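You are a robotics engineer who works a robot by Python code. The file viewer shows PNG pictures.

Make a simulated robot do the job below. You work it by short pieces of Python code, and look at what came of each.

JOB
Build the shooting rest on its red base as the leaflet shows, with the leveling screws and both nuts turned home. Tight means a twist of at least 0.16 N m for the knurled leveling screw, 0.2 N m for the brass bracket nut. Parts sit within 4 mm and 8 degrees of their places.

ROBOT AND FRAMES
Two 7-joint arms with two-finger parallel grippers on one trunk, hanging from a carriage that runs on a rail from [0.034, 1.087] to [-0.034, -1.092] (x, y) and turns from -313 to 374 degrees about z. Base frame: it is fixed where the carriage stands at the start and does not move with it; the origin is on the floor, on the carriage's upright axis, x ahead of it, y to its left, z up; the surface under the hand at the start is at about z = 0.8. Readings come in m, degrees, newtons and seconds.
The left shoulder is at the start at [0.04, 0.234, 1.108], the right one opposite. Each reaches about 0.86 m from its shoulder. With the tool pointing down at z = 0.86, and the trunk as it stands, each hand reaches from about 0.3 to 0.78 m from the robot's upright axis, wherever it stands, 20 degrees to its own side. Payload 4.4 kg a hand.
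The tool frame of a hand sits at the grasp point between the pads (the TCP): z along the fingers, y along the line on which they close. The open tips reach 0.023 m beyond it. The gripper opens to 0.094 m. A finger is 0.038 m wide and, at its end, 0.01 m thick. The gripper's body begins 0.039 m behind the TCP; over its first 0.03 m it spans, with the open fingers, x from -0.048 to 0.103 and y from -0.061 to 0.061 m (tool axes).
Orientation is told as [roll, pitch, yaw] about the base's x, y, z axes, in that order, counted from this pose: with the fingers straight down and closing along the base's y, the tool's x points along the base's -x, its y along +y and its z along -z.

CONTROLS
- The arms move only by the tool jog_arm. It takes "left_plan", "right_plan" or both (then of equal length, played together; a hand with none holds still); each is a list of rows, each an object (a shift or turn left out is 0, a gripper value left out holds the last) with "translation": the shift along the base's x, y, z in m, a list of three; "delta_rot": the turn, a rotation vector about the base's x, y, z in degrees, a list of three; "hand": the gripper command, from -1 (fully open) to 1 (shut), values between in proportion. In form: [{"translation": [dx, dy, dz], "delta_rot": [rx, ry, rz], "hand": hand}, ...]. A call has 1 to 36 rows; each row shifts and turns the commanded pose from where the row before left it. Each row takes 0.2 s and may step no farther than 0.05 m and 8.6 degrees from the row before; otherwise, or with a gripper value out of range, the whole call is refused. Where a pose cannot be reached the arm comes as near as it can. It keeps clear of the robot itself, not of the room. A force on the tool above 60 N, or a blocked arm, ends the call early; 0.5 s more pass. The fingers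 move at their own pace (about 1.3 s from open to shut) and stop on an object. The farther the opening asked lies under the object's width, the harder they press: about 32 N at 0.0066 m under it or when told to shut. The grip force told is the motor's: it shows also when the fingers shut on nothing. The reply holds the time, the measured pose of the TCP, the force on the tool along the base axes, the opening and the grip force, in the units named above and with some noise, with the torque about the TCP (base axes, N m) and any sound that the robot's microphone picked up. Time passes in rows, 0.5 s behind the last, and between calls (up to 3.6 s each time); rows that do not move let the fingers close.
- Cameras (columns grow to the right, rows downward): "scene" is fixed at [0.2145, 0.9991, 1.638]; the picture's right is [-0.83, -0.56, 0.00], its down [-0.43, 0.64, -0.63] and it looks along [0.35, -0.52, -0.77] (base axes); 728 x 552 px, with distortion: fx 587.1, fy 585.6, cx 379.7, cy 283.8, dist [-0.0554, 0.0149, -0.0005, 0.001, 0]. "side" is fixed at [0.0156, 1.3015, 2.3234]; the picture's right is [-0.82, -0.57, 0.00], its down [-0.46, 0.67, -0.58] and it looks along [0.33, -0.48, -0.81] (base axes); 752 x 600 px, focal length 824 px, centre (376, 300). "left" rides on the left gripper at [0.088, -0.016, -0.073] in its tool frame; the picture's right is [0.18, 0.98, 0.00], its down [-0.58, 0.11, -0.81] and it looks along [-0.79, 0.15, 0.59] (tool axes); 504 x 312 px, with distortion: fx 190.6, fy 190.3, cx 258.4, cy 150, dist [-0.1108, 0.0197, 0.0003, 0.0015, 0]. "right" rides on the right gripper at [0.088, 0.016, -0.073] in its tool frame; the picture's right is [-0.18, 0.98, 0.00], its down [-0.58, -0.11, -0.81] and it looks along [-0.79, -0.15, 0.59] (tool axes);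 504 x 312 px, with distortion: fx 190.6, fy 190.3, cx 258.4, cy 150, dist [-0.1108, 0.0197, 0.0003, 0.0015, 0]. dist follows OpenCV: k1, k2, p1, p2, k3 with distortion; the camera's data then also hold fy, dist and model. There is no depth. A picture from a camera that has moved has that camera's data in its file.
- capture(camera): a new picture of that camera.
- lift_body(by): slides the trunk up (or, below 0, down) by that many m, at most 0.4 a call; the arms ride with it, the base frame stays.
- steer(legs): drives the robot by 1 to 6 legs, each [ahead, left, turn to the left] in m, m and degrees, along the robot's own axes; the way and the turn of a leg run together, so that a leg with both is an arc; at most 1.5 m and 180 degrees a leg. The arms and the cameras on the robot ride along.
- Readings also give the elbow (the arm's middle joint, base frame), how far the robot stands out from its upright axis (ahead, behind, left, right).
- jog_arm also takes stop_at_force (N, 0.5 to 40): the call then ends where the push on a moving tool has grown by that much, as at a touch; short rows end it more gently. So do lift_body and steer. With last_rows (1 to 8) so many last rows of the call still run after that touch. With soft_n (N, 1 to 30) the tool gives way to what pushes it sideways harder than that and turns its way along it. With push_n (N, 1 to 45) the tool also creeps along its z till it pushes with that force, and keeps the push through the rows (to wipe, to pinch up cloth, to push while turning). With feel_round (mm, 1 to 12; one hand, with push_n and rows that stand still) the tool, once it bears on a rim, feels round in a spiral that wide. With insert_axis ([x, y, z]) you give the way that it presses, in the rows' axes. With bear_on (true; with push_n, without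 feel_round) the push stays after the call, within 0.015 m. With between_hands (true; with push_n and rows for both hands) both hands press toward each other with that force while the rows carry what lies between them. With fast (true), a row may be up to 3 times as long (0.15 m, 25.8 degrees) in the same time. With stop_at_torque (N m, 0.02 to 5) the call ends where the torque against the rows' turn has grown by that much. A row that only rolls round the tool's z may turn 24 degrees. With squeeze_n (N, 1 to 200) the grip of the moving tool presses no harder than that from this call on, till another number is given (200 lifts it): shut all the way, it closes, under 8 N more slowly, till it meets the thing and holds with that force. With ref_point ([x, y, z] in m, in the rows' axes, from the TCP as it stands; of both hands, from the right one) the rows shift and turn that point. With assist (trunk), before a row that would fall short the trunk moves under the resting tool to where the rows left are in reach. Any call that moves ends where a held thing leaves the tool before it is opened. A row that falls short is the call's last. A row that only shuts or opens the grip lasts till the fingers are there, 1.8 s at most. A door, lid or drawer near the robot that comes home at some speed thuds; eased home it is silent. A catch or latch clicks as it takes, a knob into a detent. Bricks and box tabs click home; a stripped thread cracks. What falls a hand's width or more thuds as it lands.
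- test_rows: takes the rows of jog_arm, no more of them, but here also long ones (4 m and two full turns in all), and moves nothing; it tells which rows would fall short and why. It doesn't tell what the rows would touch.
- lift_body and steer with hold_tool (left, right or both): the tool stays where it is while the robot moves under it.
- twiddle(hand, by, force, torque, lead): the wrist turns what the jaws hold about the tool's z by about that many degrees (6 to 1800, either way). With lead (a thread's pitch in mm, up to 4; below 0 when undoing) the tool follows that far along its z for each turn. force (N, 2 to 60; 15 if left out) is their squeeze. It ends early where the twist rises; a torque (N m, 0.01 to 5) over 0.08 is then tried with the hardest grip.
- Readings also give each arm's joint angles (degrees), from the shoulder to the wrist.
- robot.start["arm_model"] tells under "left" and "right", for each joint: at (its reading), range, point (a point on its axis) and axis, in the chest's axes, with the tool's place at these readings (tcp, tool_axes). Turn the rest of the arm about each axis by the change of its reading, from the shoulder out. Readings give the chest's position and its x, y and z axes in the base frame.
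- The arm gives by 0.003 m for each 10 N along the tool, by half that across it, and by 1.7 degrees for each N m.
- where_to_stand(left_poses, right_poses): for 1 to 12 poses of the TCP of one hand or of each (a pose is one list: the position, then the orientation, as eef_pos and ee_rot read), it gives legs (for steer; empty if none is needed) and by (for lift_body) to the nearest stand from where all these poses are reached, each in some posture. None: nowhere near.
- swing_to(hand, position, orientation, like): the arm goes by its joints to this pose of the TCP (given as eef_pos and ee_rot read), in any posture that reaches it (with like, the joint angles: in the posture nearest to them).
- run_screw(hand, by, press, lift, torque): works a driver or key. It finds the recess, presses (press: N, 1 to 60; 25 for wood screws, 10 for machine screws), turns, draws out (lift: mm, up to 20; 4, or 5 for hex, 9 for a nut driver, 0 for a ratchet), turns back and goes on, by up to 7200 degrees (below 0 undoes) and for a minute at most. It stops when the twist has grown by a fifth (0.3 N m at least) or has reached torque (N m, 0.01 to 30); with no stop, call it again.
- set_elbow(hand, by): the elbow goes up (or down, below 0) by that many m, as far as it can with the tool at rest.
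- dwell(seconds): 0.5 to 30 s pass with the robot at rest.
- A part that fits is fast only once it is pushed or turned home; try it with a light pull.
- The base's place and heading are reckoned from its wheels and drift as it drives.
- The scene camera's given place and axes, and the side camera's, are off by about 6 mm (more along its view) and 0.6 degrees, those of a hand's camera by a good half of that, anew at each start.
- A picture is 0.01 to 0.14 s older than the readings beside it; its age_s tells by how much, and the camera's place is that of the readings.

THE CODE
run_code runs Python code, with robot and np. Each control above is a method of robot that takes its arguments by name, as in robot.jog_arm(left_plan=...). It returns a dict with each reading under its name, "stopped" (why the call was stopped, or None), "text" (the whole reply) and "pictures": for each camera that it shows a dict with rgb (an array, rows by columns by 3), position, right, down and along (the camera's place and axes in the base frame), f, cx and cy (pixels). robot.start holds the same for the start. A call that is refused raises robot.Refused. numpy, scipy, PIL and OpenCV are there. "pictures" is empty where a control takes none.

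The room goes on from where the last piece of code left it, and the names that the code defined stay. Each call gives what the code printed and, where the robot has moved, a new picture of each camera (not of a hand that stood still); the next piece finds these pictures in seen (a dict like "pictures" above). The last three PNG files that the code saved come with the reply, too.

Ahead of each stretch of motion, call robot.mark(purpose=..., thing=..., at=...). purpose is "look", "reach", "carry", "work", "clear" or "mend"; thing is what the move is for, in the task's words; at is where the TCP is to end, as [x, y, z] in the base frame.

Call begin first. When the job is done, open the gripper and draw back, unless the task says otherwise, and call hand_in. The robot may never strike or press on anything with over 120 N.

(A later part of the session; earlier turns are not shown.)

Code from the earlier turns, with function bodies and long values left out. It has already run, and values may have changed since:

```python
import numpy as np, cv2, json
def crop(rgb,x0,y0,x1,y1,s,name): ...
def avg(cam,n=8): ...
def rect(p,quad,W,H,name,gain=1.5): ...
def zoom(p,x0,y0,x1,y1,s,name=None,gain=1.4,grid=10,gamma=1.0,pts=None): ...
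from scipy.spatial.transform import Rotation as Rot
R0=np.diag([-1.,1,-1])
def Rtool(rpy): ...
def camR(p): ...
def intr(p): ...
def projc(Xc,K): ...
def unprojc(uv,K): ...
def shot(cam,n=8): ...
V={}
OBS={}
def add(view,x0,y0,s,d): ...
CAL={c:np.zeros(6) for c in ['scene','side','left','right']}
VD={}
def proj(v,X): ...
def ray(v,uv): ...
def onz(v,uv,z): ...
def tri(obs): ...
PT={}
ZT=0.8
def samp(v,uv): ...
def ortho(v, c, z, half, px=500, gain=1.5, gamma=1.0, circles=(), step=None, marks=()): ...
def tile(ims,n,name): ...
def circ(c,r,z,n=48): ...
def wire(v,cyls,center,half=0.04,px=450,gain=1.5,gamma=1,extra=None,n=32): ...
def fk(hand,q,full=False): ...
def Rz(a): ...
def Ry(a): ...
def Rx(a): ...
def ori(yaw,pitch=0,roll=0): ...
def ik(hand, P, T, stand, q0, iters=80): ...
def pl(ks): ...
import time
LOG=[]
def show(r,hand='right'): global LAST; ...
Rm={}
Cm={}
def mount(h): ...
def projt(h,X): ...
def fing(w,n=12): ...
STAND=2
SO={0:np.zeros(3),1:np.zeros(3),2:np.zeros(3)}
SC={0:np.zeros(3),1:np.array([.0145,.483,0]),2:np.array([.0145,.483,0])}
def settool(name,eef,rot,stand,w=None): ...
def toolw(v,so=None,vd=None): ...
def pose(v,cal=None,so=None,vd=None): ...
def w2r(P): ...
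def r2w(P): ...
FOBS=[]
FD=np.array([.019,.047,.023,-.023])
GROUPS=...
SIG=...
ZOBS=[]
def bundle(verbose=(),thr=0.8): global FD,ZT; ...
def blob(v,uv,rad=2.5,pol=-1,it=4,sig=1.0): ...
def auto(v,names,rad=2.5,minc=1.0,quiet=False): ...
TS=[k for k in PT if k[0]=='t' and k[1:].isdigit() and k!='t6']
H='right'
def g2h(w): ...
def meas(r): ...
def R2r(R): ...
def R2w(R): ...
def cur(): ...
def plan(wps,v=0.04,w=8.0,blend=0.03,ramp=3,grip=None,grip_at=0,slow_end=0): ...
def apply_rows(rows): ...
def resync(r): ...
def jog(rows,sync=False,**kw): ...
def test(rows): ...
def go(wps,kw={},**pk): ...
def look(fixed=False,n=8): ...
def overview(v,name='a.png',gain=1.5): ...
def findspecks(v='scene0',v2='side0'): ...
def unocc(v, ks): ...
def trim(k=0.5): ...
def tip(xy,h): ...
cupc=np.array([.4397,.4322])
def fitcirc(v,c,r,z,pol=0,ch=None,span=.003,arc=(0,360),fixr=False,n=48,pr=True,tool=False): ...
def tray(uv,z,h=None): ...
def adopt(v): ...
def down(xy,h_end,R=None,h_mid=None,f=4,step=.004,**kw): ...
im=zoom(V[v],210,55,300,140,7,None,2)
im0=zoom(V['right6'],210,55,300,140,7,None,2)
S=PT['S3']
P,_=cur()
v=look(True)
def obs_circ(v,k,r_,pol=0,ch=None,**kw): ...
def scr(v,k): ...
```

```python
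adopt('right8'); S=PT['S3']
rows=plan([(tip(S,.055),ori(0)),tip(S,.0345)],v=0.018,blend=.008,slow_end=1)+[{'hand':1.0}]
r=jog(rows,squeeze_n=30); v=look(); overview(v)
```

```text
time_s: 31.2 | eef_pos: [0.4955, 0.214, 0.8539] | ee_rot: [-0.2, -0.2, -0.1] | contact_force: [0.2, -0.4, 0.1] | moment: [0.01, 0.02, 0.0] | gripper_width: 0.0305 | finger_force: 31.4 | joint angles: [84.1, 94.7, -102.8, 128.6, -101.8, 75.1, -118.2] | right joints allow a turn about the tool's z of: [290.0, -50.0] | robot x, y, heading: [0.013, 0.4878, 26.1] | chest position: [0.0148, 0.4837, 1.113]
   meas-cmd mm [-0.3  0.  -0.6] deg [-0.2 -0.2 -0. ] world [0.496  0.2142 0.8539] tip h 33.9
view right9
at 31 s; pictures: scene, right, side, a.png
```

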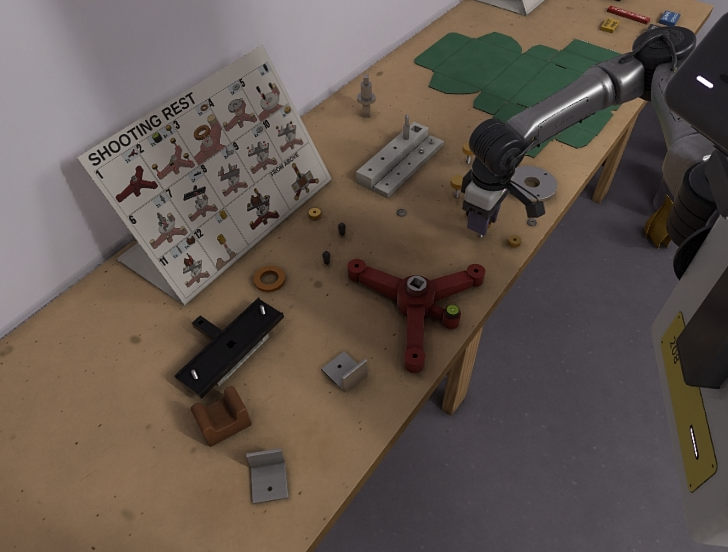

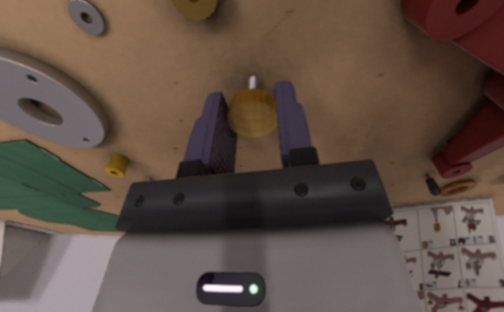

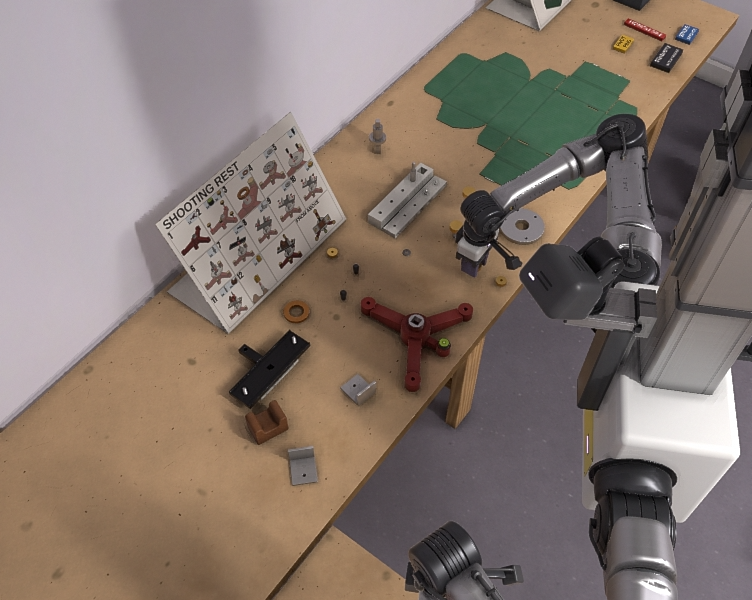

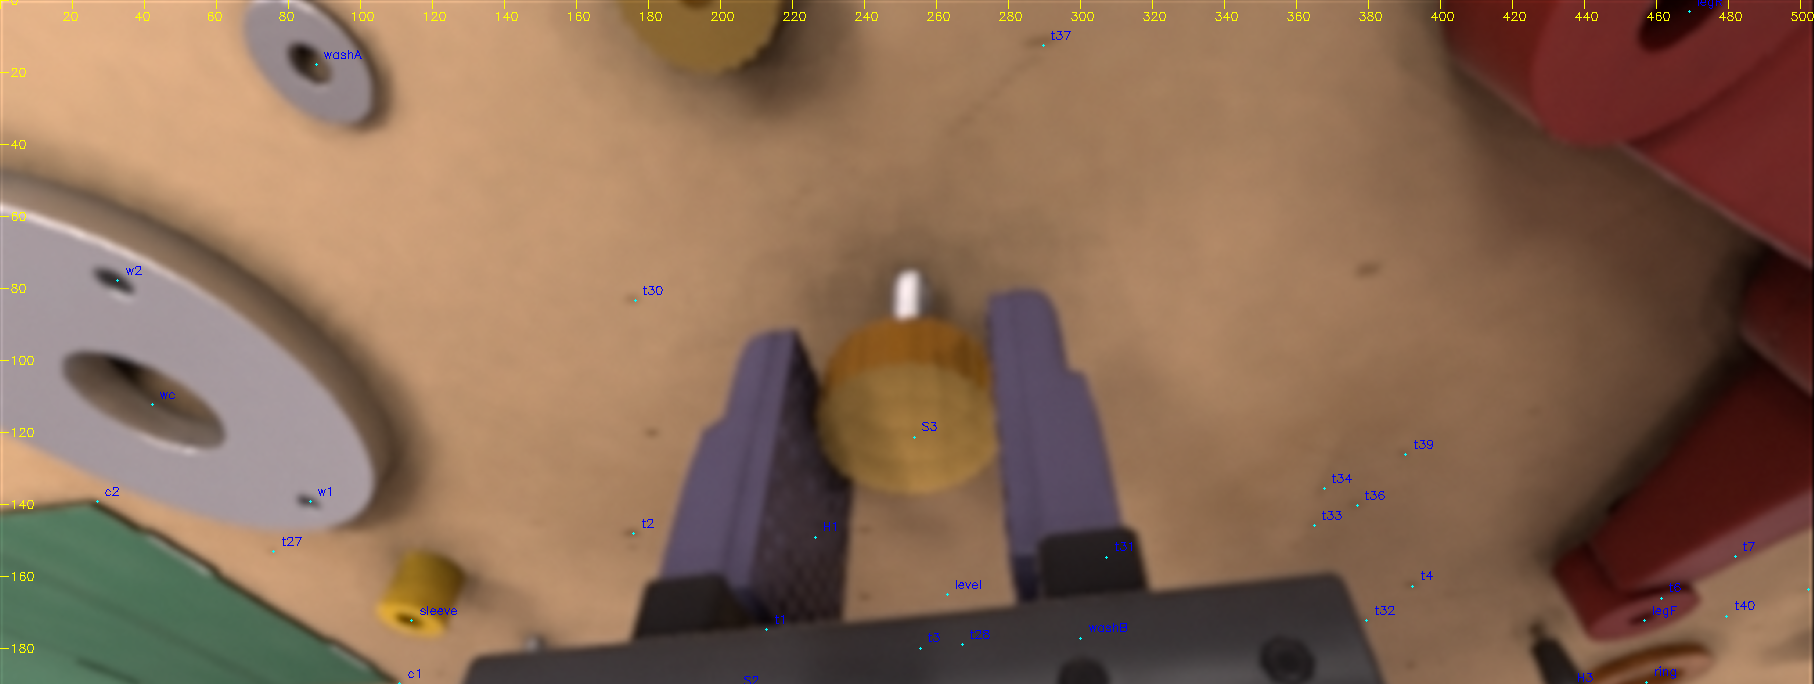

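```python
auto('right9',['t30','t37','t2','t36','t39','t4','t27','t7'],3,1.0)
add('right9',0,0,3.6,dict(w1=(308,500),w2=(114,280),sleeve=(409,618),legF=(1640,622)))
obs_circ('right9','wc',.017,pol=1,span=.002); obs_circ('right9','washA',.003,pol=1,span=.002)
trim(.5)
G=PT['legR']; P,_=cur()
robot.mark(purpose='carry',thing='knurled leveling screw',at=tip(G,.06).tolist())
r=go([tip(P,.085),(tip(G,.078),ori(0))],blend=.025,v=.03); v=look(True); overview(v)
```

```text
right9 t30(4.0,1.0) t37(3.6,1.4) t2(4.9,0.7) t36(1.5,0.8) t39(1.7,0.8) t4(2.4,0.6) t27(2.2,0.6) t7(2.8,2.1)
right9 circle [0.4756 0.0187] r 16.78 mad 0.21
right9 circle [0.4269 0.1214] r 3.17 mad 0.10
time_s: 33.2 | eef_pos: [0.4508, 0.3248, 0.8984] | ee_rot: [-0.2, -0.2, -0.1] | contact_force: [-0.7, 0.0, -1.0] | moment: [0.02, 0.01, 0.01] | gripper_width: 0.0305 | finger_force: 32.0 | joint angles: [84.4, 80.3, -97.1, 139.7, -100.6, 82.6, -93.5] | right joints allow a turn about the tool's z of: [260.0, -70.0] | robot x, y, heading: [0.013, 0.4878, 26.1] | chest position: [0.0154, 0.4836, 1.1208]
   meas-cmd mm [-0.2  0.7  0.4] deg [-0.2 -0.2 -0. ] world [0.4511 0.3249 0.8984] tip h 78.4
view right10
at 33 s; pictures: scene, right, side, a.png
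```

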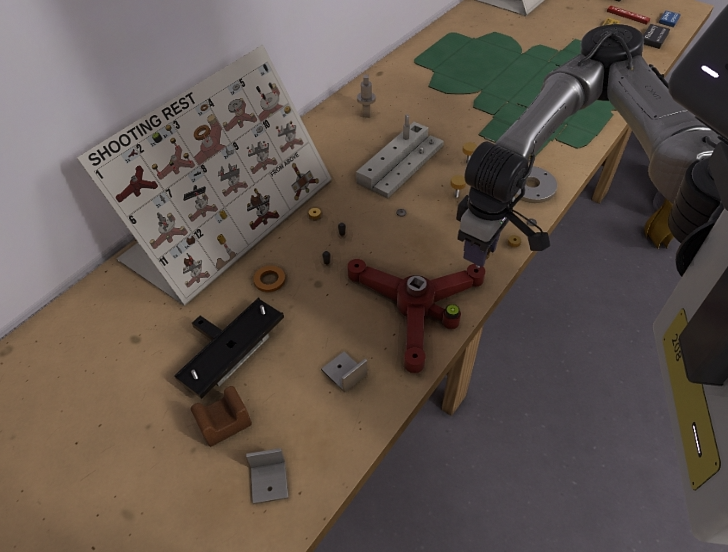

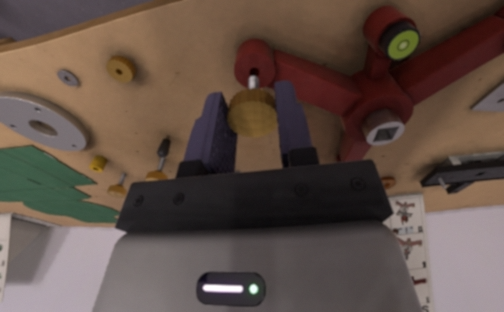

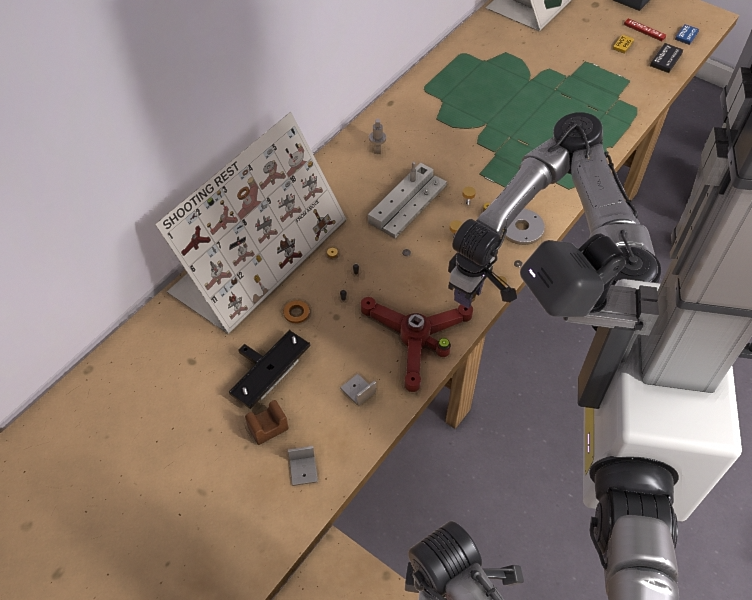

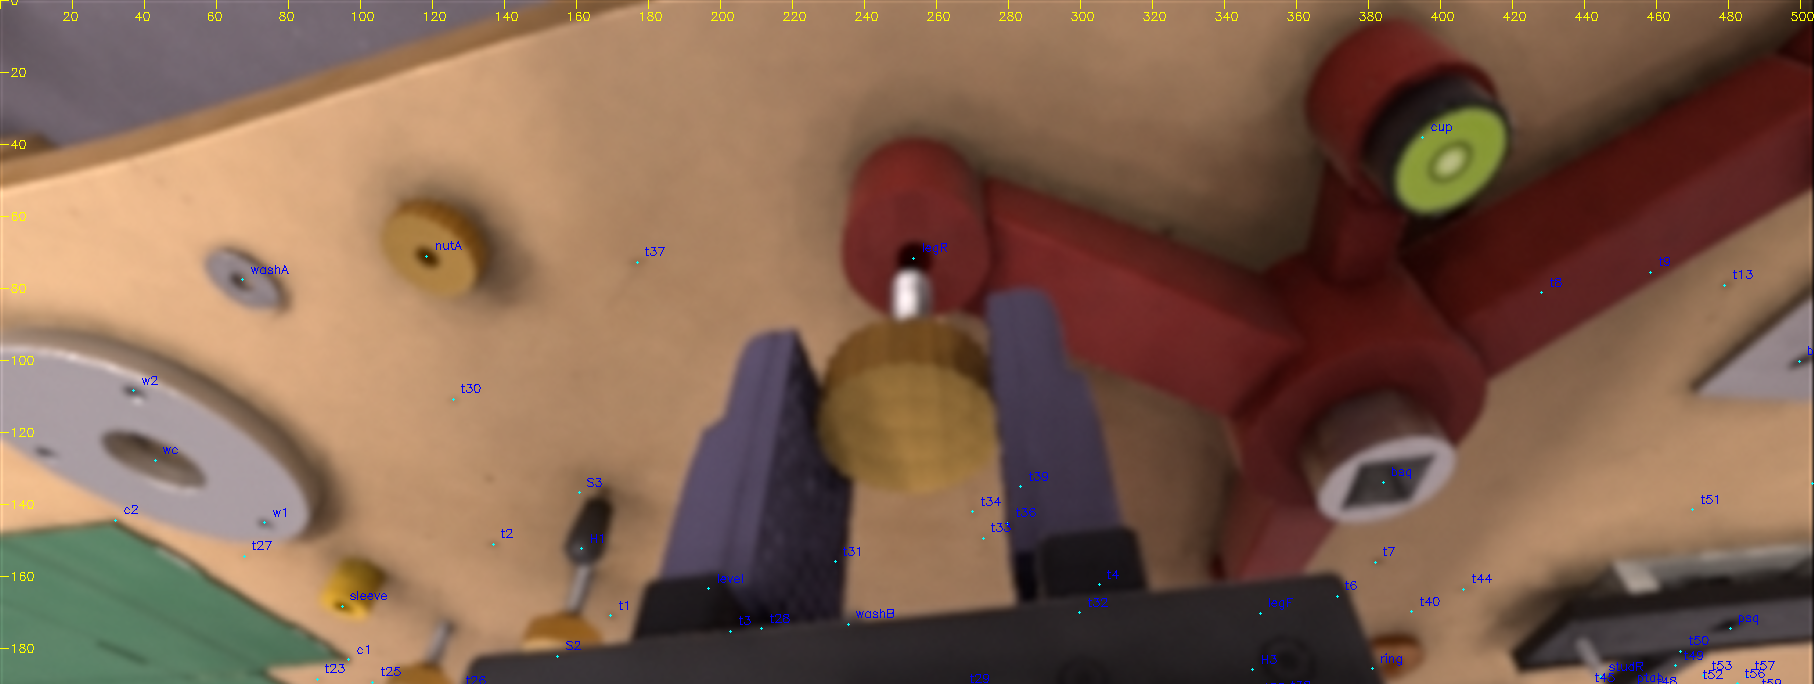

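```python
auto('right10',['t30','t37','t2','t13','t7','t44','t27','t51'],2.5,1.0)
add('right10',0,0,3.6,dict(w1=(263,523),w2=(133,391),sleeve=(342,606),br1=(1798,361)))
obs_circ('right10','wc',.017,pol=1,span=.002); obs_circ('right10','washA',.003,pol=1,span=.002); obs_circ('right10','nutA',.003,pol=1,span=.002)
obs_circ('right10','bsq',.0165,pol=-1,span=.002); obs_circ('right10','legR',.004,pol=1,span=.002,arc=(70,290),fixr=True)
bundle(['S2','legF','legL','legR','bsq','washA','nutA'])
P9,T9=toolw('right9'); zt=P9[2]-PT['S2'][2]; print(P9,zt)
ch,_=fitcirc('right10',[0,0],.016,zt,pol=0,span=.002,tool=True,fixr=True)
def held(v,cyls,name=None,half=.035,px=600,gain=1.8,world=(),cen=None,views=None,n=20):
    # cyls in tool frame: (x,y,r,z); world: (c,r,z)
    P,T=toolw(v); ims=[]; k=v[len(H):]
    for vv in views or [v,'scene'+k,'side'+k]:
        if vv not in V: continue
        c=P+T@np.array([0,0,cen if cen is not None else cyls[-1][3]]); u=proj(vv,c); C,R=pose(vv); hp=half*V[vv]['K'][0]/((c-C)@R)[2]
        pts=[((0,255,255),proj(vv,P+circ((x,y),r,z,n)@T.T)) for x,y,r,z in cyls]+[((0,255,0),proj(vv,circ(c_,r,z,n))) for c_,r,z in world]
        ims.append(zoom(V[vv],u[0]-hp,u[1]-hp,u[0]+hp,u[1]+hp,px/2/hp,None,gain,0,1,pts)[:px,:px])
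    if name: tile(ims,len(ims),name)
    return ims
held('right10',[(*ch,.016,zt),(*ch,.016,zt+.012),(*ch,.004,zt+.045)],'a.png',.025,world=[(PT['legR'],.004,PT['legR'][2])])
P,T=toolw('right10'); print('tip',P+T@[*ch,zt+.045],'hole',PT['legR'],np.degrees(Rot.from_matrix(T@R0.T).as_rotvec()))
```

```text
right10 t30(2.4,0.4) t37(2.8,0.1) t2(3.3,0.1) t13(3.1,0.6) t7(3.6,0.8) t44(1.8,0.7) t27(1.4,0.1)
right10 circle [0.4764 0.0187] r 16.53 mad 0.29
right10 circle [0.4279 0.121 ] r 2.86 mad 0.13
right10 circle [0.4326 0.1954] r 2.73 mad 0.05
right10 circle [0.5129 0.4342] r 16.77 mad 0.08
right10 circle [0.4516 0.3245] r 4.00 mad 0.04
  res left0 S1 [-0.18  0.8 ]
  res left1 br1 [0.7  0.94]
  res right0 posttop [-0.14  1.33]
  res right9 t7 [-1.66  0.13]
  res side0 c2 [-0.98  0.78]
scene [0.1 3.9 6.6] [ 0.14  0.35 -0.15]; side [-0.1  4.6  0.7] [-0.    0.14 -0.31]; left [-1.2 -1.9 -1.3] [0.07 0.14 0.44]; right [3.1 2.1 4.8] [0.02 0.19 0.26]; 
ZT 0.7969 cost 81.4 n 1073 FD [ 0.0181  0.0471  0.0229 -0.0275]
stand 1 [ 0.1 -0.4] 0.05; stand 2 [ 0.2 -0.6] 0.09; 
last view d right9 [0.4 0.6 0.2]
S2 [0.5918 0.1389 0.8417] h=44.8
bsq [0.5124 0.4335 0.8598] h=62.8
legF [0.6375 0.4354 0.8272] h=30.3
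legL [0.4479 0.5406 0.8272] h=30.3
legR [0.4515 0.3243 0.8272] h=30.3
nutA [0.4324 0.1955 0.8087] h=11.8
washA [0.4274 0.1222 0.7993] h=2.3
[0.49653425 0.21474166 0.85432893] 0.012592848480532881
right10 circle [ 0.     -0.0006] r 16.00 mad 0.21
tip [0.45092436 0.32419641 0.83949427] hole [0.45146325 0.32426197 0.82720247] [-0.12213576 -0.23977387  0.02305831]
at 33 s; pictures: a.png
```

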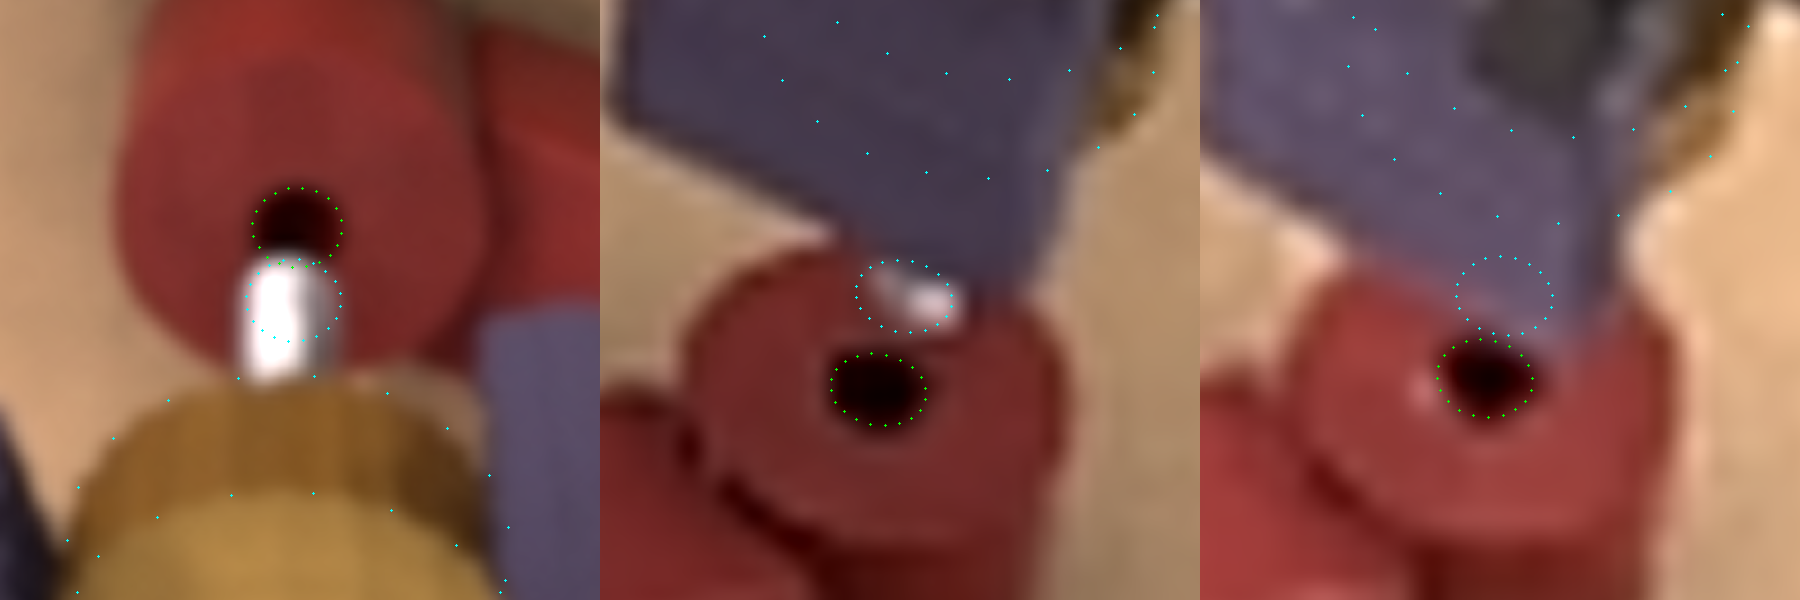

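```python
adopt('right10'); P,T=cur()
xy=P[:2]+[.0008,.0003]
r=down(xy,.036,ori(0),.070,f=3)
v=look(True); overview(v,gain=2)
```

```text
time_s: 36.0 | eef_pos: [0.4521, 0.3245, 0.8623] | ee_rot: [0.4, 0.1, -0.2] | contact_force: [0.3, 0.1, 1.4] | moment: [-0.03, -0.03, 0.03] | gripper_width: 0.0305 | finger_force: 31.5 | joint angles: [79.8, 79.4, -99.2, 137.8, -105.7, 78.3, -93.6] | right joints allow a turn about the tool's z of: [260.0, -80.0] | robot x, y, heading: [0.013, 0.4878, 26.1] | chest position: [0.0155, 0.4835, 1.1208] | stopped in row 11 (right hand): the force on the tool changed by as much as was asked; the commanded pose now lies on the row's line, as far along as the tool got
STOPPED: stopped in row 11 (right hand): the force on the tool changed by as much as was asked; the commanded pose now lies on the row's line, as far along as the tool got
   meas-cmd mm [ 1.  -0.6  6.4] deg [ 0.4   0.1  -0.11] world [0.4525 0.3246 0.8623] tip h 42.4
view right11
at 36 s; pictures: scene, right, side, a.png
```

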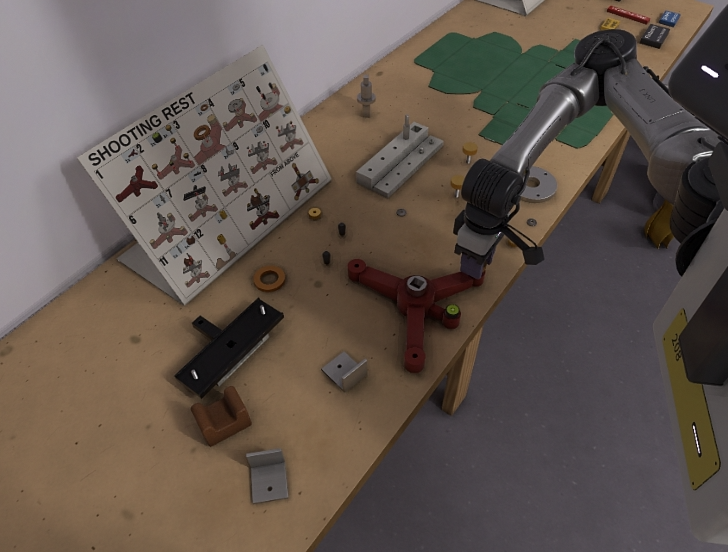

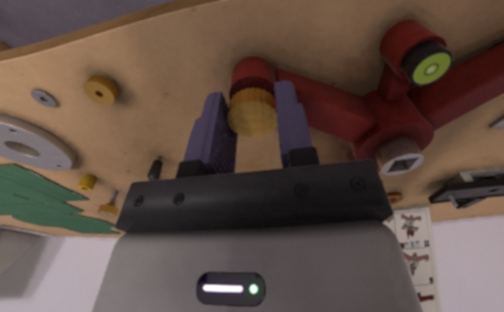

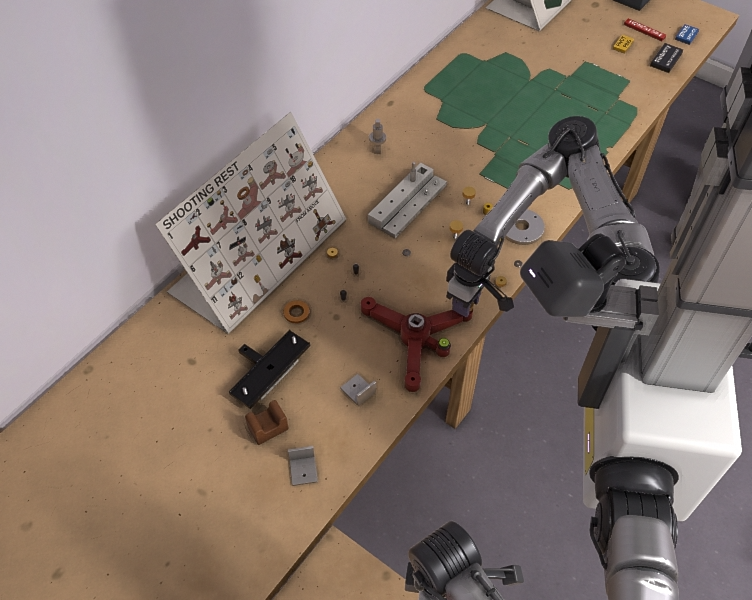

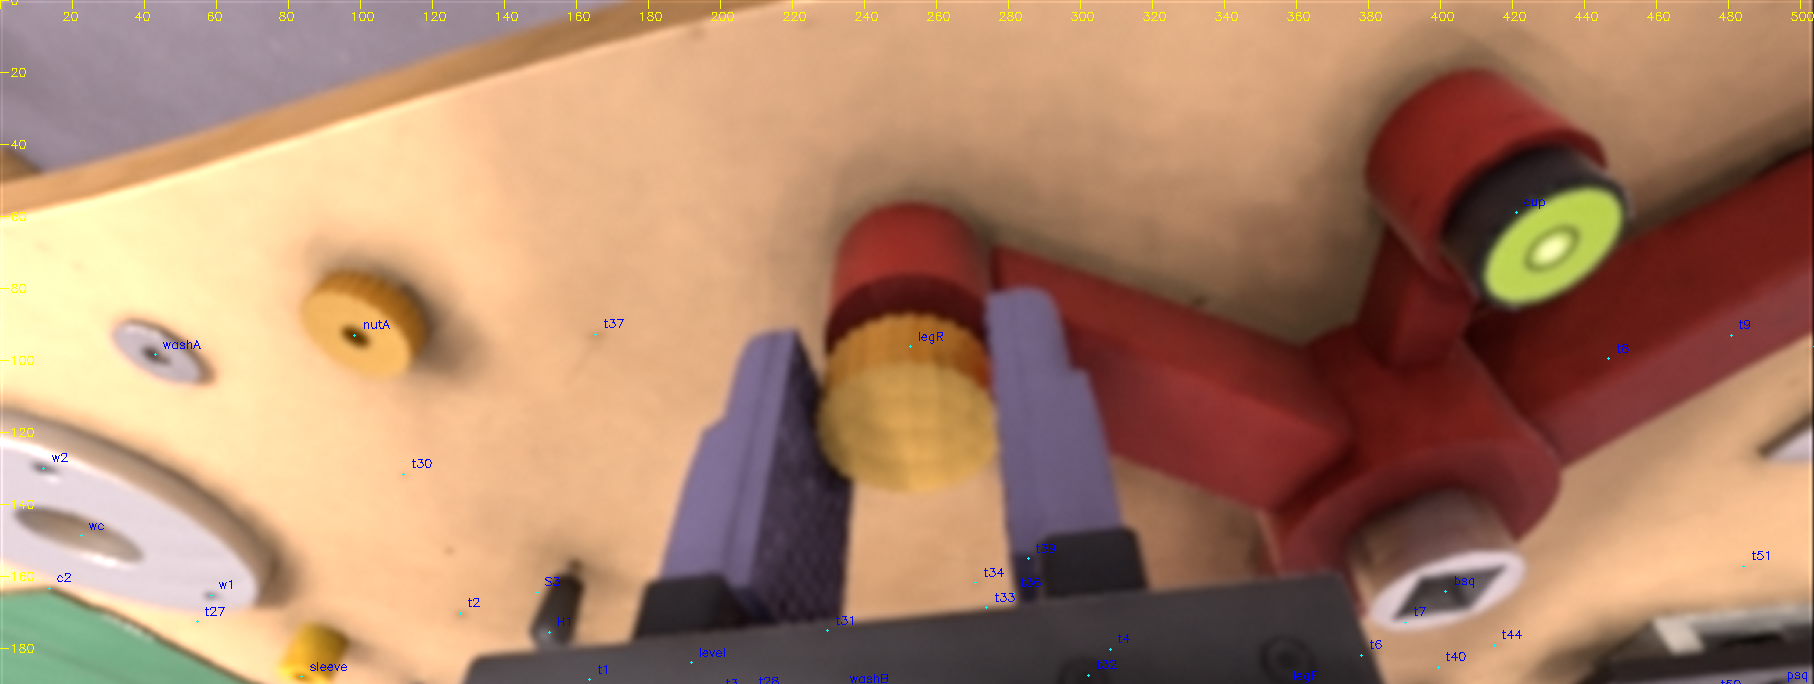

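```python
robot.mark(purpose='work',thing='knurled leveling screw',at=tip(G,.036).tolist())
r=show(robot.twiddle(hand='right',by=720,force=15,torque=0.22,lead=1.25)); resync(r)
v=look(True); overview(v,gain=2); P,T=cur(); print(P,(P[2]-.023-ZT)*1e3)
```

```text
time_s: 75.8 | eef_pos: [0.4491, 0.3235, 0.8601] | ee_rot: [-0.7, 0.2, 179.2] | contact_force: [0.0, 0.4, -0.6] | mean force: [-0.03, -0.1, 0.24] | moment: [0.0, -0.03, -0.02] | gripper_width: 0.0481 | finger_force: 0.1 | joint angles: [33.2, 76.8, -48.8, 138.2, -108.5, 87.7, 84.2] | robot x, y, heading: [0.013, 0.4878, 26.1] | chest position: [0.0155, 0.4835, 1.1203] | fingers rolled: 720.0 | strokes: 5
view right12
[0.44951486 0.32362839 0.8601    ] 40.17956657799393
at 76 s; pictures: scene, right, side, a.png
```

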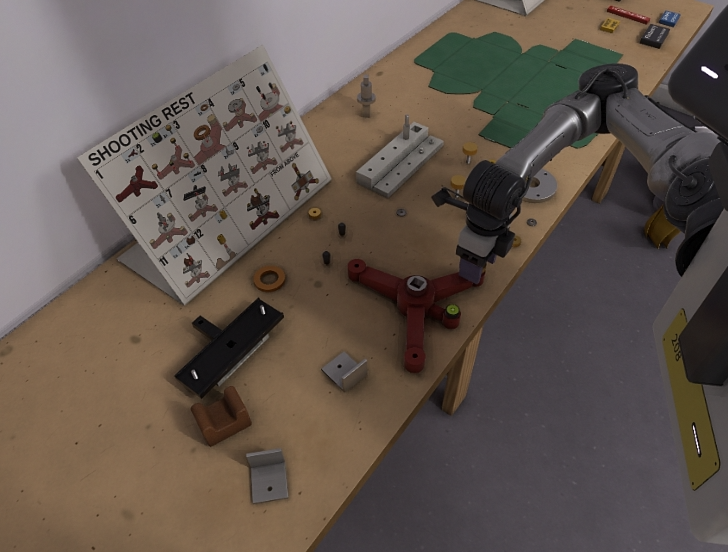

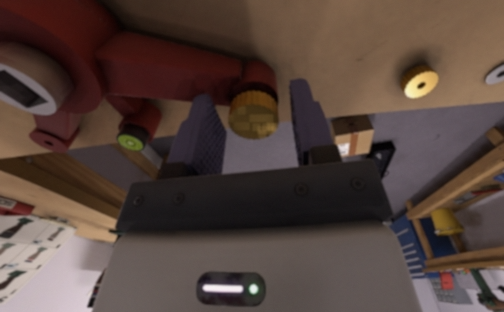

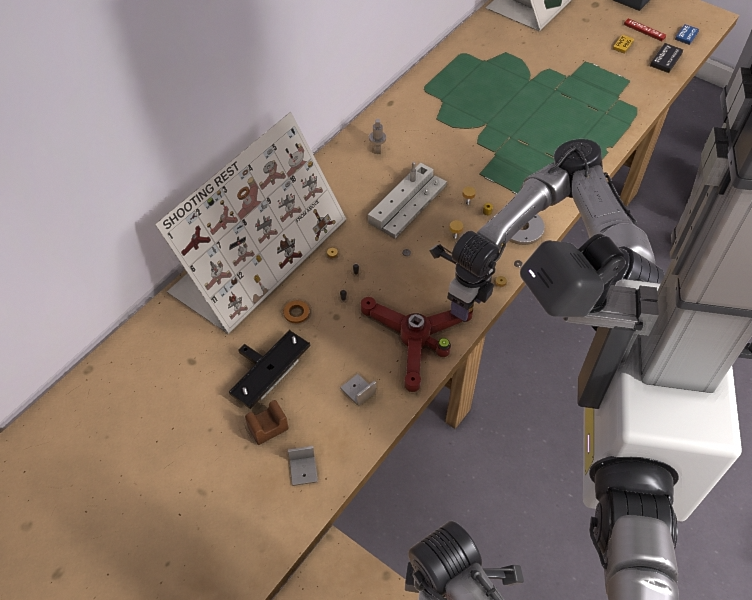

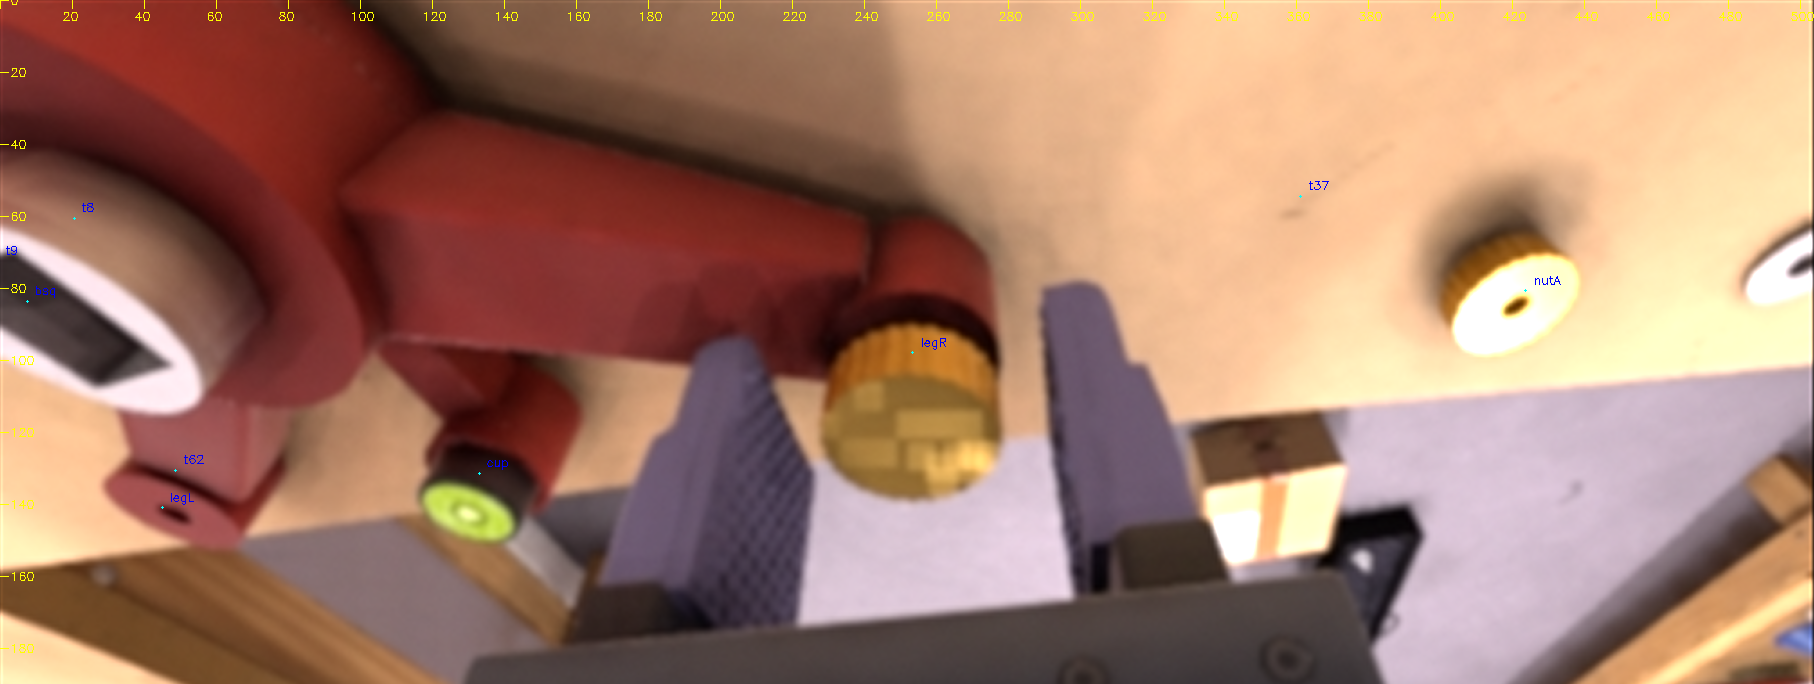

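```python
def basechk(vs):
    for vv in vs:
        out=[]
        for k in['legF','legL']:
            o,top,d=blob(vv,proj(vv,PT[k]),4,sig=1.4); out.append((k,((onz(vv,o,PT[k][2])-PT[k])[:2]*1e3).round(2),round(top,1)))
        print(vv,out)
basechk(['scene1','scene10','scene11','scene12','side1','side12'])
def fingpts(w):
    pts=[]
    for s in(1,-1):
        for yy in(w/2,w/2+.01):
            for x in np.linspace(-.019,.019,9): pts.append([x,s*yy,.023])
            for z in np.linspace(.008,.023,4): pts+= [[.019,s*yy,z],[-.019,s*yy,z]]
    return np.array(pts)
ims=[]
for k in['8','10','11','12']:
    P,T=toolw('right'+k); X=P+fingpts(V['right'+k]['w'])@T.T
    for c in['scene','side']:
        ims.append(wire(c+k,[],P-[0,0,.015],.045,450,2.2,extra=X))
tile(ims[0::2]+ims[1::2],4,'a.png')
```

```text
scene1 [('legF', array([-0.36,  0.05]), np.float32(11.8)), ('legL', array([0.02, 0.05]), np.float32(13.3))]
scene10 [('legF', array([-0.21,  0.12]), np.float32(10.6)), ('legL', array([0.05, 0.06]), np.float32(12.0))]
scene11 [('legF', array([-0.25,  0.1 ]), np.float32(10.6)), ('legL', array([0.05, 0.06]), np.float32(12.0))]
scene12 [('legF', array([-0.25,  0.08]), np.float32(10.6)), ('legL', array([0.03, 0.05]), np.float32(11.9))]
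side1 [('legF', array([-0.2 , -0.32]), np.float32(11.8)), ('legL', array([-0.19, -0.07]), np.float32(13.7))]
side12 [('legF', array([-0.11, -0.27]), np.float32(10.9)), ('legL', array([0.01, 0.04]), np.float32(12.4))]
at 76 s; pictures: a.png
```

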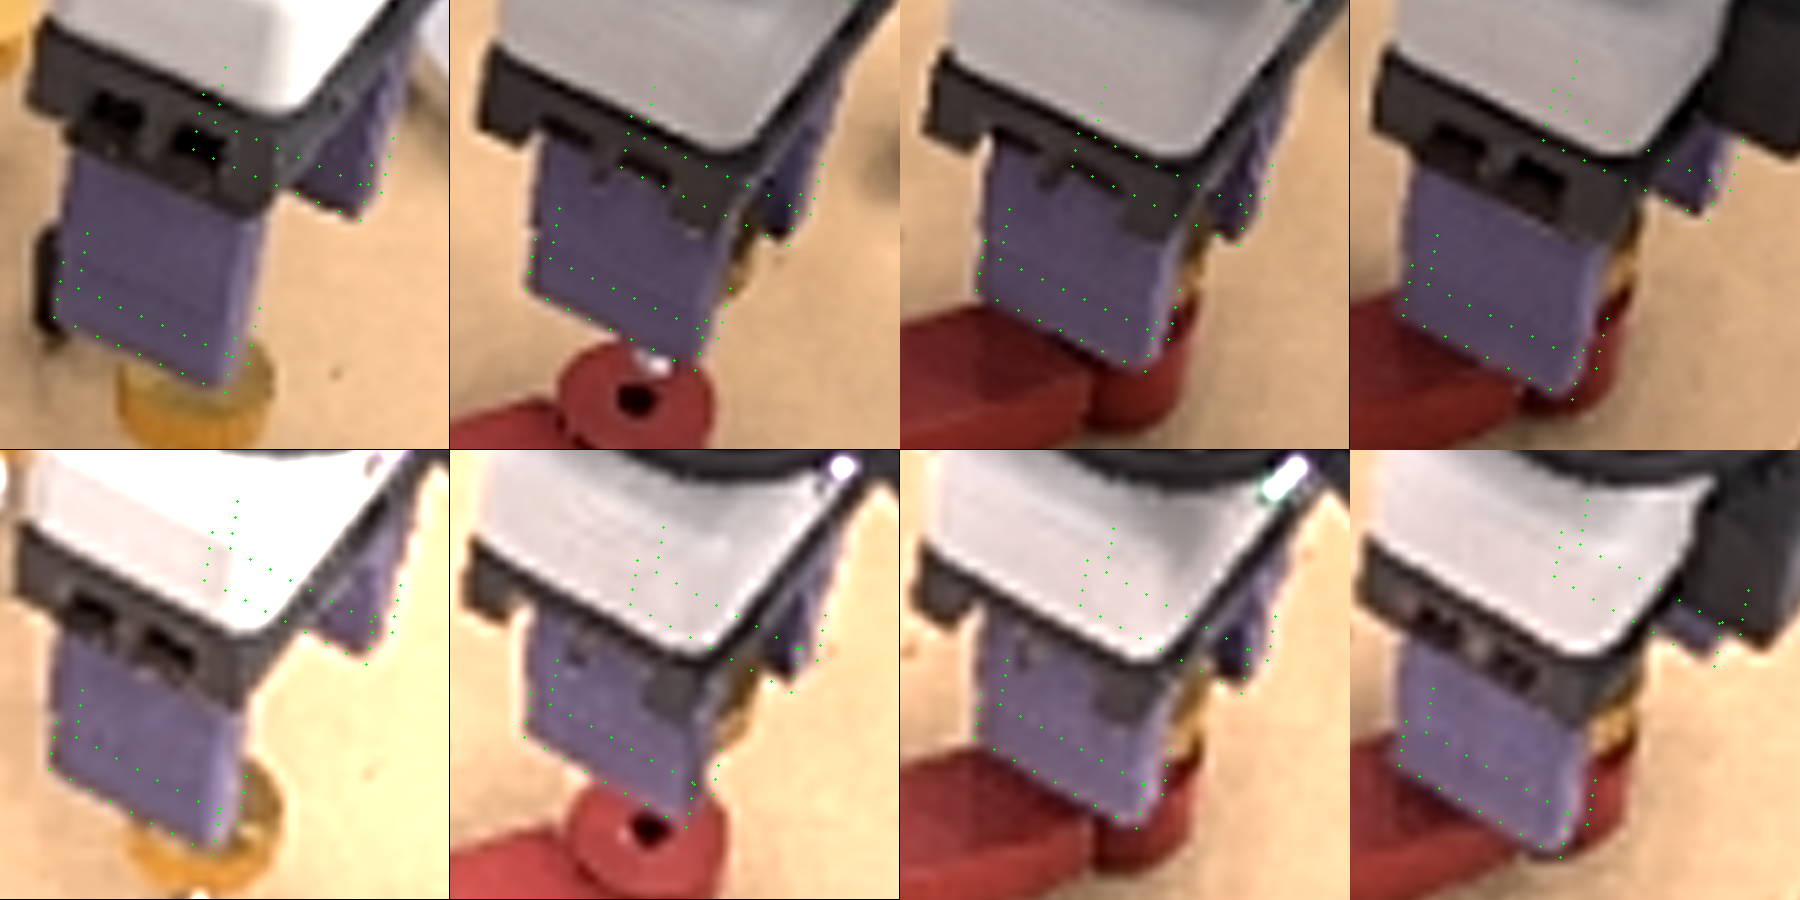

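```python
import re
def parse(t,key):
    m=re.search(re.escape(key)+r': (\[.*?\])',t); return np.array(json.loads(m.group(1))) if m else None
ALLT=[robot.start['text']]+LOG
def attach(v):
    q=V[v]; h=q['cam']; best=None
    for t in ALLT[:1]+LOG:
        p=parse(t,h+'_eef_pos')
        if p is None: continue
        d=np.linalg.norm(p-q['tp'])+0.01*Rot.from_matrix(Rtool(parse(t,h+'_ee_rot'))@q['tR'].T).magnitude()+(0 if (abs(parse(t,'robot x, y, heading')[1])<.01)==(q['stand']==0) else 1)
        if best is None or d<=best[0]: best=(d,t)
    t=best[1]; q['q']=parse(t,h+'_joint angles'); hd=parse(t,'robot x, y, heading')[2]; ch=parse(t,'chest position')
    p,T,pts,axs=fk(h,q['q'],True); Z=Rz(hd); q['J']=np.vstack([Z@np.cross(axs,p-pts).T,Z@axs.T]); q['fk']=Z@p+ch
    return best[0]
for v in V:
    if V[v]['cam']=='right': d=attach(v); print(v,round(d*1e3,1),V[v]['q'],((V[v]['fk']-V[v]['tp'])*1e3).round(1))
DQ=np.zeros(7)
def toolw(v,so=None,vd=None,dq=None):
    q=V[v]; s=q['stand']; so=SO[s] if so is None else so; vd=VD.get(v,np.zeros(6)) if vd is None else vd
    e=q['J']@(DQ if dq is None else dq) if q['cam']=='right' else np.zeros(6)
    Z=Rz(np.degrees(so[2])); P=Z@(q['tp']+e[:3]-SC[s])+SC[s]+[so[0],so[1],0]+vd[:3]
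    return P,Rot.from_rotvec(vd[3:]+e[3:]).as_matrix()@Z@q['tR']
def pose(v,cal=None,so=None,vd=None,dq=None):
    q=V[v]; h=q['cam']; c=CAL[h] if cal is None else cal
    if h in('left','right'):
        P,T=toolw(v,so,vd,dq); Rn=T@Rm[h]; Cn=P+T@Cm[h]
    else: Rn=q['R'];Cn=q['C']
    return Cn+Rn@c[:3],Rn@Rot.from_rotvec(c[3:]).as_matrix()
VSIG=np.array([.0006]*3+[np.radians(.12)]*3)
def bundle(verbose=(),thr=0.9):
    global ZT,FD,DQ
    cnt={}
    for v,k in OBS: cnt[k]=cnt.get(k,0)+1
    names=sorted(k for k in cnt if cnt[k]>=2); ni={n:i for i,n in enumerate(names)}
    X0=np.array([PT[n] if n in PT else tri([(v,uv) for (v,k),uv in OBS.items() if k==n]) for n in names])
    cams=list(CAL); views=sorted({v for v,k in OBS if k in ni},key=lambda s:int(re.sub(r'\D','',s))); hv=[v for v in views if V[v]['cam'] in('left','right')]; sts=[s for s in SO if s>0]
    vo={v:([ni[k] for (vv,k) in OBS if vv==v and k in ni],np.array([uv for (vv,k),uv in OBS.items() if vv==v and k in ni]),np.array([SIG.get(k,0.3) for (vv,k) in OBS if vv==v and k in ni])) for v in views}
    o1=36;o2=o1+3*len(sts);o3=o2+6*len(hv); nx=o3+3*len(names)
    blocks=[]  # (func, param idx)
    def vblock(v):
        cam=V[v]['cam']; ic=6*cams.index(cam); idx,uv,sg=vo[v]; st=V[v].get('stand',0); I=list(range(ic,ic+6))
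        iso=o1+3*sts.index(st) if st else None; iv=o2+6*hv.index(v) if v in hv else None
        if iso: I+=range(iso,iso+3)
        if iv: I+=range(iv,iv+6)
        if cam=='right': I+=range(29,36)
        def f(x,dX=0):
            C,R=pose(v,x[ic:ic+6],x[iso:iso+3] if iso else np.zeros(3),x[iv:iv+6] if iv else None,x[29:36])
            return ((projc((x[o3:].reshape(-1,3)[idx]+dX-C)@R,V[v]['K'])-uv)/sg[:,None]).ravel()
        return f,I,idx
    VB=[vblock(v) for v in views]
    def fblock(x):
        r=[];fd=x[25:29]
        for h in('left','right'):
            c=x[6*cams.index(h):][:6]; R=Rm[h]@Rot.from_rotvec(c[3:]).as_matrix(); C=Cm[h]+Rm[h]@c[:3]
            F=[f for f in FOBS if f[0]==h]; Xf=np.array([[f[2]*fd[0],f[1]*fd[1],fd[2] if f[3] else fd[3]] for f in F])
            r.append((projc((Xf-C)@R,V[h+'0']['K'])-np.array([f[4] for f in F])).ravel()/0.5)
        return np.concatenate(r)
    A=[];b=[]
    def lin(d,val,sg):
        a=np.zeros(nx)
        for i,w in d.items(): a[i]=w/sg
        A.append(a);b.append(val/sg)
    for i,(m,sg) in enumerate(zip([.019,.047,.023,-.023],[.001,.001,.0006,.003])): lin({25+i:1},m,sg)
    for j,c in enumerate(cams):
        s=1 if c in('scene','side') else .55
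        for i in range(6): lin({6*j+i:1},0,.004*s if i<3 else np.radians(.4*s))
    for i in range(7): lin({29+i:1},0,np.radians(.25))
    for j,s in enumerate(sts):
        for i,sg in enumerate([.002,.004,np.radians(.3)]): lin({o1+3*j+i:1,**({o1+3*j-3+i:-1} if j else {})},0,sg)
    for j,v in enumerate(hv):
        for i in range(6): lin({o2+6*j+i:1},0,VSIG[i]*(2 if V[v]['cam']=='left' else 1))
    for z,sg in ZOBS: lin({24:1},z,sg)
    for i,n in enumerate(names):
        if n[0]=='t' and n[1:].isdigit(): lin({o3+3*i+2:1,24:-1},0,.0002)
        if n[0]=='c' and n[1:].isdigit(): lin({o3+3*i+2:1,24:-1},.001,.001)
    for g in GROUPS:
        for a_,b_ in zip(g,g[1:]):
            if a_ in ni and b_ in ni: lin({o3+3*ni[a_]+2:1,o3+3*ni[b_]+2:-1},0,.0003)
    A=np.array(A);b=np.array(b)
    x=np.concatenate([CAL[c] for c in cams]+[[ZT],FD,DQ]+[SO[s] for s in sts]+[VD.get(v,np.zeros(6)) for v in hv]+[X0.ravel()])
    for it in range(6):
        Hs=A.T@A; g=A.T@(A@x-b); cost=np.sum((A@x-b)**2)
        for f,I,idx in VB+[(fblock,list(range(12,29)),None)]:
            r=f(x); cols=[]; I=list(I)
            for i in I:
                xx=x.copy();xx[i]+=1e-6; cols.append((f(xx)-r)/1e-6)
            if idx is not None:
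                D=[(f(x,np.eye(3)[a]*1e-6)-r)/1e-6 for a in range(3)]
                for j,p in enumerate(idx):
                    for a in range(3):
                        c=np.zeros(len(r)); c[2*j:2*j+2]=D[a][2*j:2*j+2]; cols.append(c); I.append(o3+3*p+a)
            J=np.array(cols).T; w=1/np.sqrt(1+r**2/2); Hs[np.ix_(I,I)]+=J.T@(J*w[:,None]); g[I]+=J.T@(w*r); cost+=np.sum(w*r*r)
        x=x-np.linalg.solve(Hs,g)
    for v,(f,I,idx) in zip(views,VB):
        e=f(x).reshape(-1,2)*vo[v][2][:,None]
        for i,ee in zip(idx,e):
            if np.abs(ee).max()>thr and v in hv[-3:]: print('  res',v,names[i],ee.round(2))
    for i,c in enumerate(cams): CAL[c]=x[6*i:6*i+6]
    ZT=x[24]; FD=x[25:29]; DQ=x[29:36]; print('ZT %.4f cost %.1f'%(ZT,cost),'camR',(CAL['right'][:3]*1e3).round(1),np.degrees(CAL['right'][3:]).round(2),'DQ',np.degrees(DQ).round(2))
    for i,k in enumerate(sts): SO[k]=x[o1+3*i:o1+3*i+3]
    for i,v in enumerate(hv): VD[v]=x[o2+6*i:o2+6*i+6]
    print('stand',(SO[STAND][:2]*1e3).round(1),np.degrees(SO[STAND][2]).round(2),'last view d',hv[-1],(VD[hv[-1]][:3]*1e3).round(1),np.degrees(VD[hv[-1]][3:]).round(2))
    for n,X in zip(names,x[o3:].reshape(-1,3)):
        PT[n]=X
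        if n in verbose: print(n,X.round(4),'h=%.1f'%((X[2]-ZT)*1e3))
OBS.pop(('right9','t7'),None)
add('right10',0,0,3.6,dict(level2=(1450,161))); add('right11',0,0,3.6,dict(level2=(1551,248),nutA=(356,335),washA=(152,354),w2=(43,467),bsq=(1447,591))); auto('right11',['t37','t30','t2','t51'],2.5,1)
add('right12',0,0,3.6,dict(level2=(469,513),t37=(1293,213),nutA=(1515,305),legL=(177,514),washA=(1808,267))); SIG['washA']=.6
t=time.time(); bundle(['legF','legL','legR','level2','bsq']); print(time.time()-t)
for v in V:
    if v in VD and V[v]['cam']=='right': print(v,(VD[v][:3]*1e3).round(1),np.degrees(VD[v][3:]).round(2),((toolw(v)[0]-V[v]['tp'])*1e3).round(1))
```

```text
right0 0.7 [ 104.4   -1.7  -75.5   70.2  -80.7  107.9 -104.8] [-1.7 -0.   0.2]
right1 1.0 [ 122.3   78.4  -93.1  104.   -75.9  115.7 -139. ] [-1.2 -1.3  1. ]
right2 0.6 [ 122.2   78.3  -93.1  104.   -75.9  115.8 -139. ] [-0.2 -1.4 -0.3]
right3 0.7 [  96.5   87.6 -103.9  111.2  -92.5   83.  -129.9] [-1.  -0.8  0.4]
right4 0.8 [  88.2   84.9 -108.2  108.1  -96.7   71.1 -129.2] [-0.6 -1.   1. ]
right5 1.0 [  89.5   59.5 -102.1  136.   -99.3   81.4  -76.4] [ 0.8 -1.  -0. ]
right6 1.2 [  86.6   58.3 -105.7  134.4 -104.7   77.8  -75.7] [-0.1 -1.  -0. ]
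right7 1.2 [  86.6   58.3 -105.7  134.4 -104.7   77.8  -75.7] [-0.1 -0.9  0.1]
right8 1.0 [  88.4   96.4  -99.4  130.   -97.    81.8 -119.6] [-1.4 -0.5 -1. ]
right9 0.3 [  84.1   94.7 -102.8  128.6 -101.8   75.1 -118.2] [-0.  -0.7  0.8]
right10 1.1 [  84.4   80.3  -97.1  139.7 -100.6   82.6  -93.5] [ 0.3 -0.9  1. ]
right11 0.7 [  79.8   79.4  -99.2  137.8 -105.7   78.3  -93.6] [-0.5 -0.9  1. ]
right12 1.0 [  33.2   76.8  -48.8  138.2 -108.5   87.7   84.2] [ 0.8 -0.3  1.2]
right11 t37(2.8,0.6) t30(2.0,0.3) t2(3.5,0.6) t51(1.2,0.8)
ZT 0.7994 cost 157.7 camR [3.3 2.5 2.7] [0.08 0.14 0.15] DQ [ 0.1   0.09  0.04  0.08  0.05 -0.02  0.04]
stand [ 0.3 -1.2] 0.11 last view d right12 [ 0.3 -0.   0.2] [ 0.02 -0.01 -0.08]
bsq [0.5109 0.4331 0.862 ] h=62.6
legF [0.636  0.435  0.8297] h=30.3
legL [0.4465 0.54   0.8296] h=30.3
legR [0.45   0.324  0.8296] h=30.3
level2 [0.4389 0.4323 0.8403] h=40.9
0.49080371856689453
right0 [-0.1  0.   0.2] [ 0.08 -0.03 -0.01] [-0.2 -0.5  1.3]
right1 [ 0.  -0.2  0.1] [ 0.01 -0.    0.07] [ 0.1 -0.6  0.7]
right2 [0.4 0.8 0. ] [ 0.01 -0.02 -0.06] [0.6 0.3 0.6]
right3 [-0.4  0.3  0.4] [-0.03  0.02  0.04] [0.2 0.2 1.2]
right4 [ 0.1 -0.1  0.2] [-0.04 -0.    0.02] [ 0.9 -0.1  1.1]
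right5 [ 0.  -0.3  0. ] [-0.03 -0.05 -0.04] [ 0.4 -0.9  0.8]
right6 [ 0.1 -0.2 -0.3] [ 0.02  0.03 -0.02] [ 0.5 -0.8  0.5]
right8 [-0.3 -0.4 -0.5] [0.02 0.06 0.01] [ 0.3 -0.7  0.2]
right9 [0.1 0.5 0.4] [ 0.   -0.03  0.04] [0.8 0.2 1.2]
right10 [-0.  -0.3 -0.3] [ 0.01 -0.06 -0.03] [ 0.5 -0.8  0.4]
right11 [-0.2 -0.3 -0.2] [-0.02  0.06  0.05] [ 0.3 -0.8  0.6]
right12 [ 0.3 -0.   0.2] [ 0.02 -0.01 -0.08] [ 1.1 -0.6  1.1]
at 76 s; pictures: none, as the robot has not moved
```

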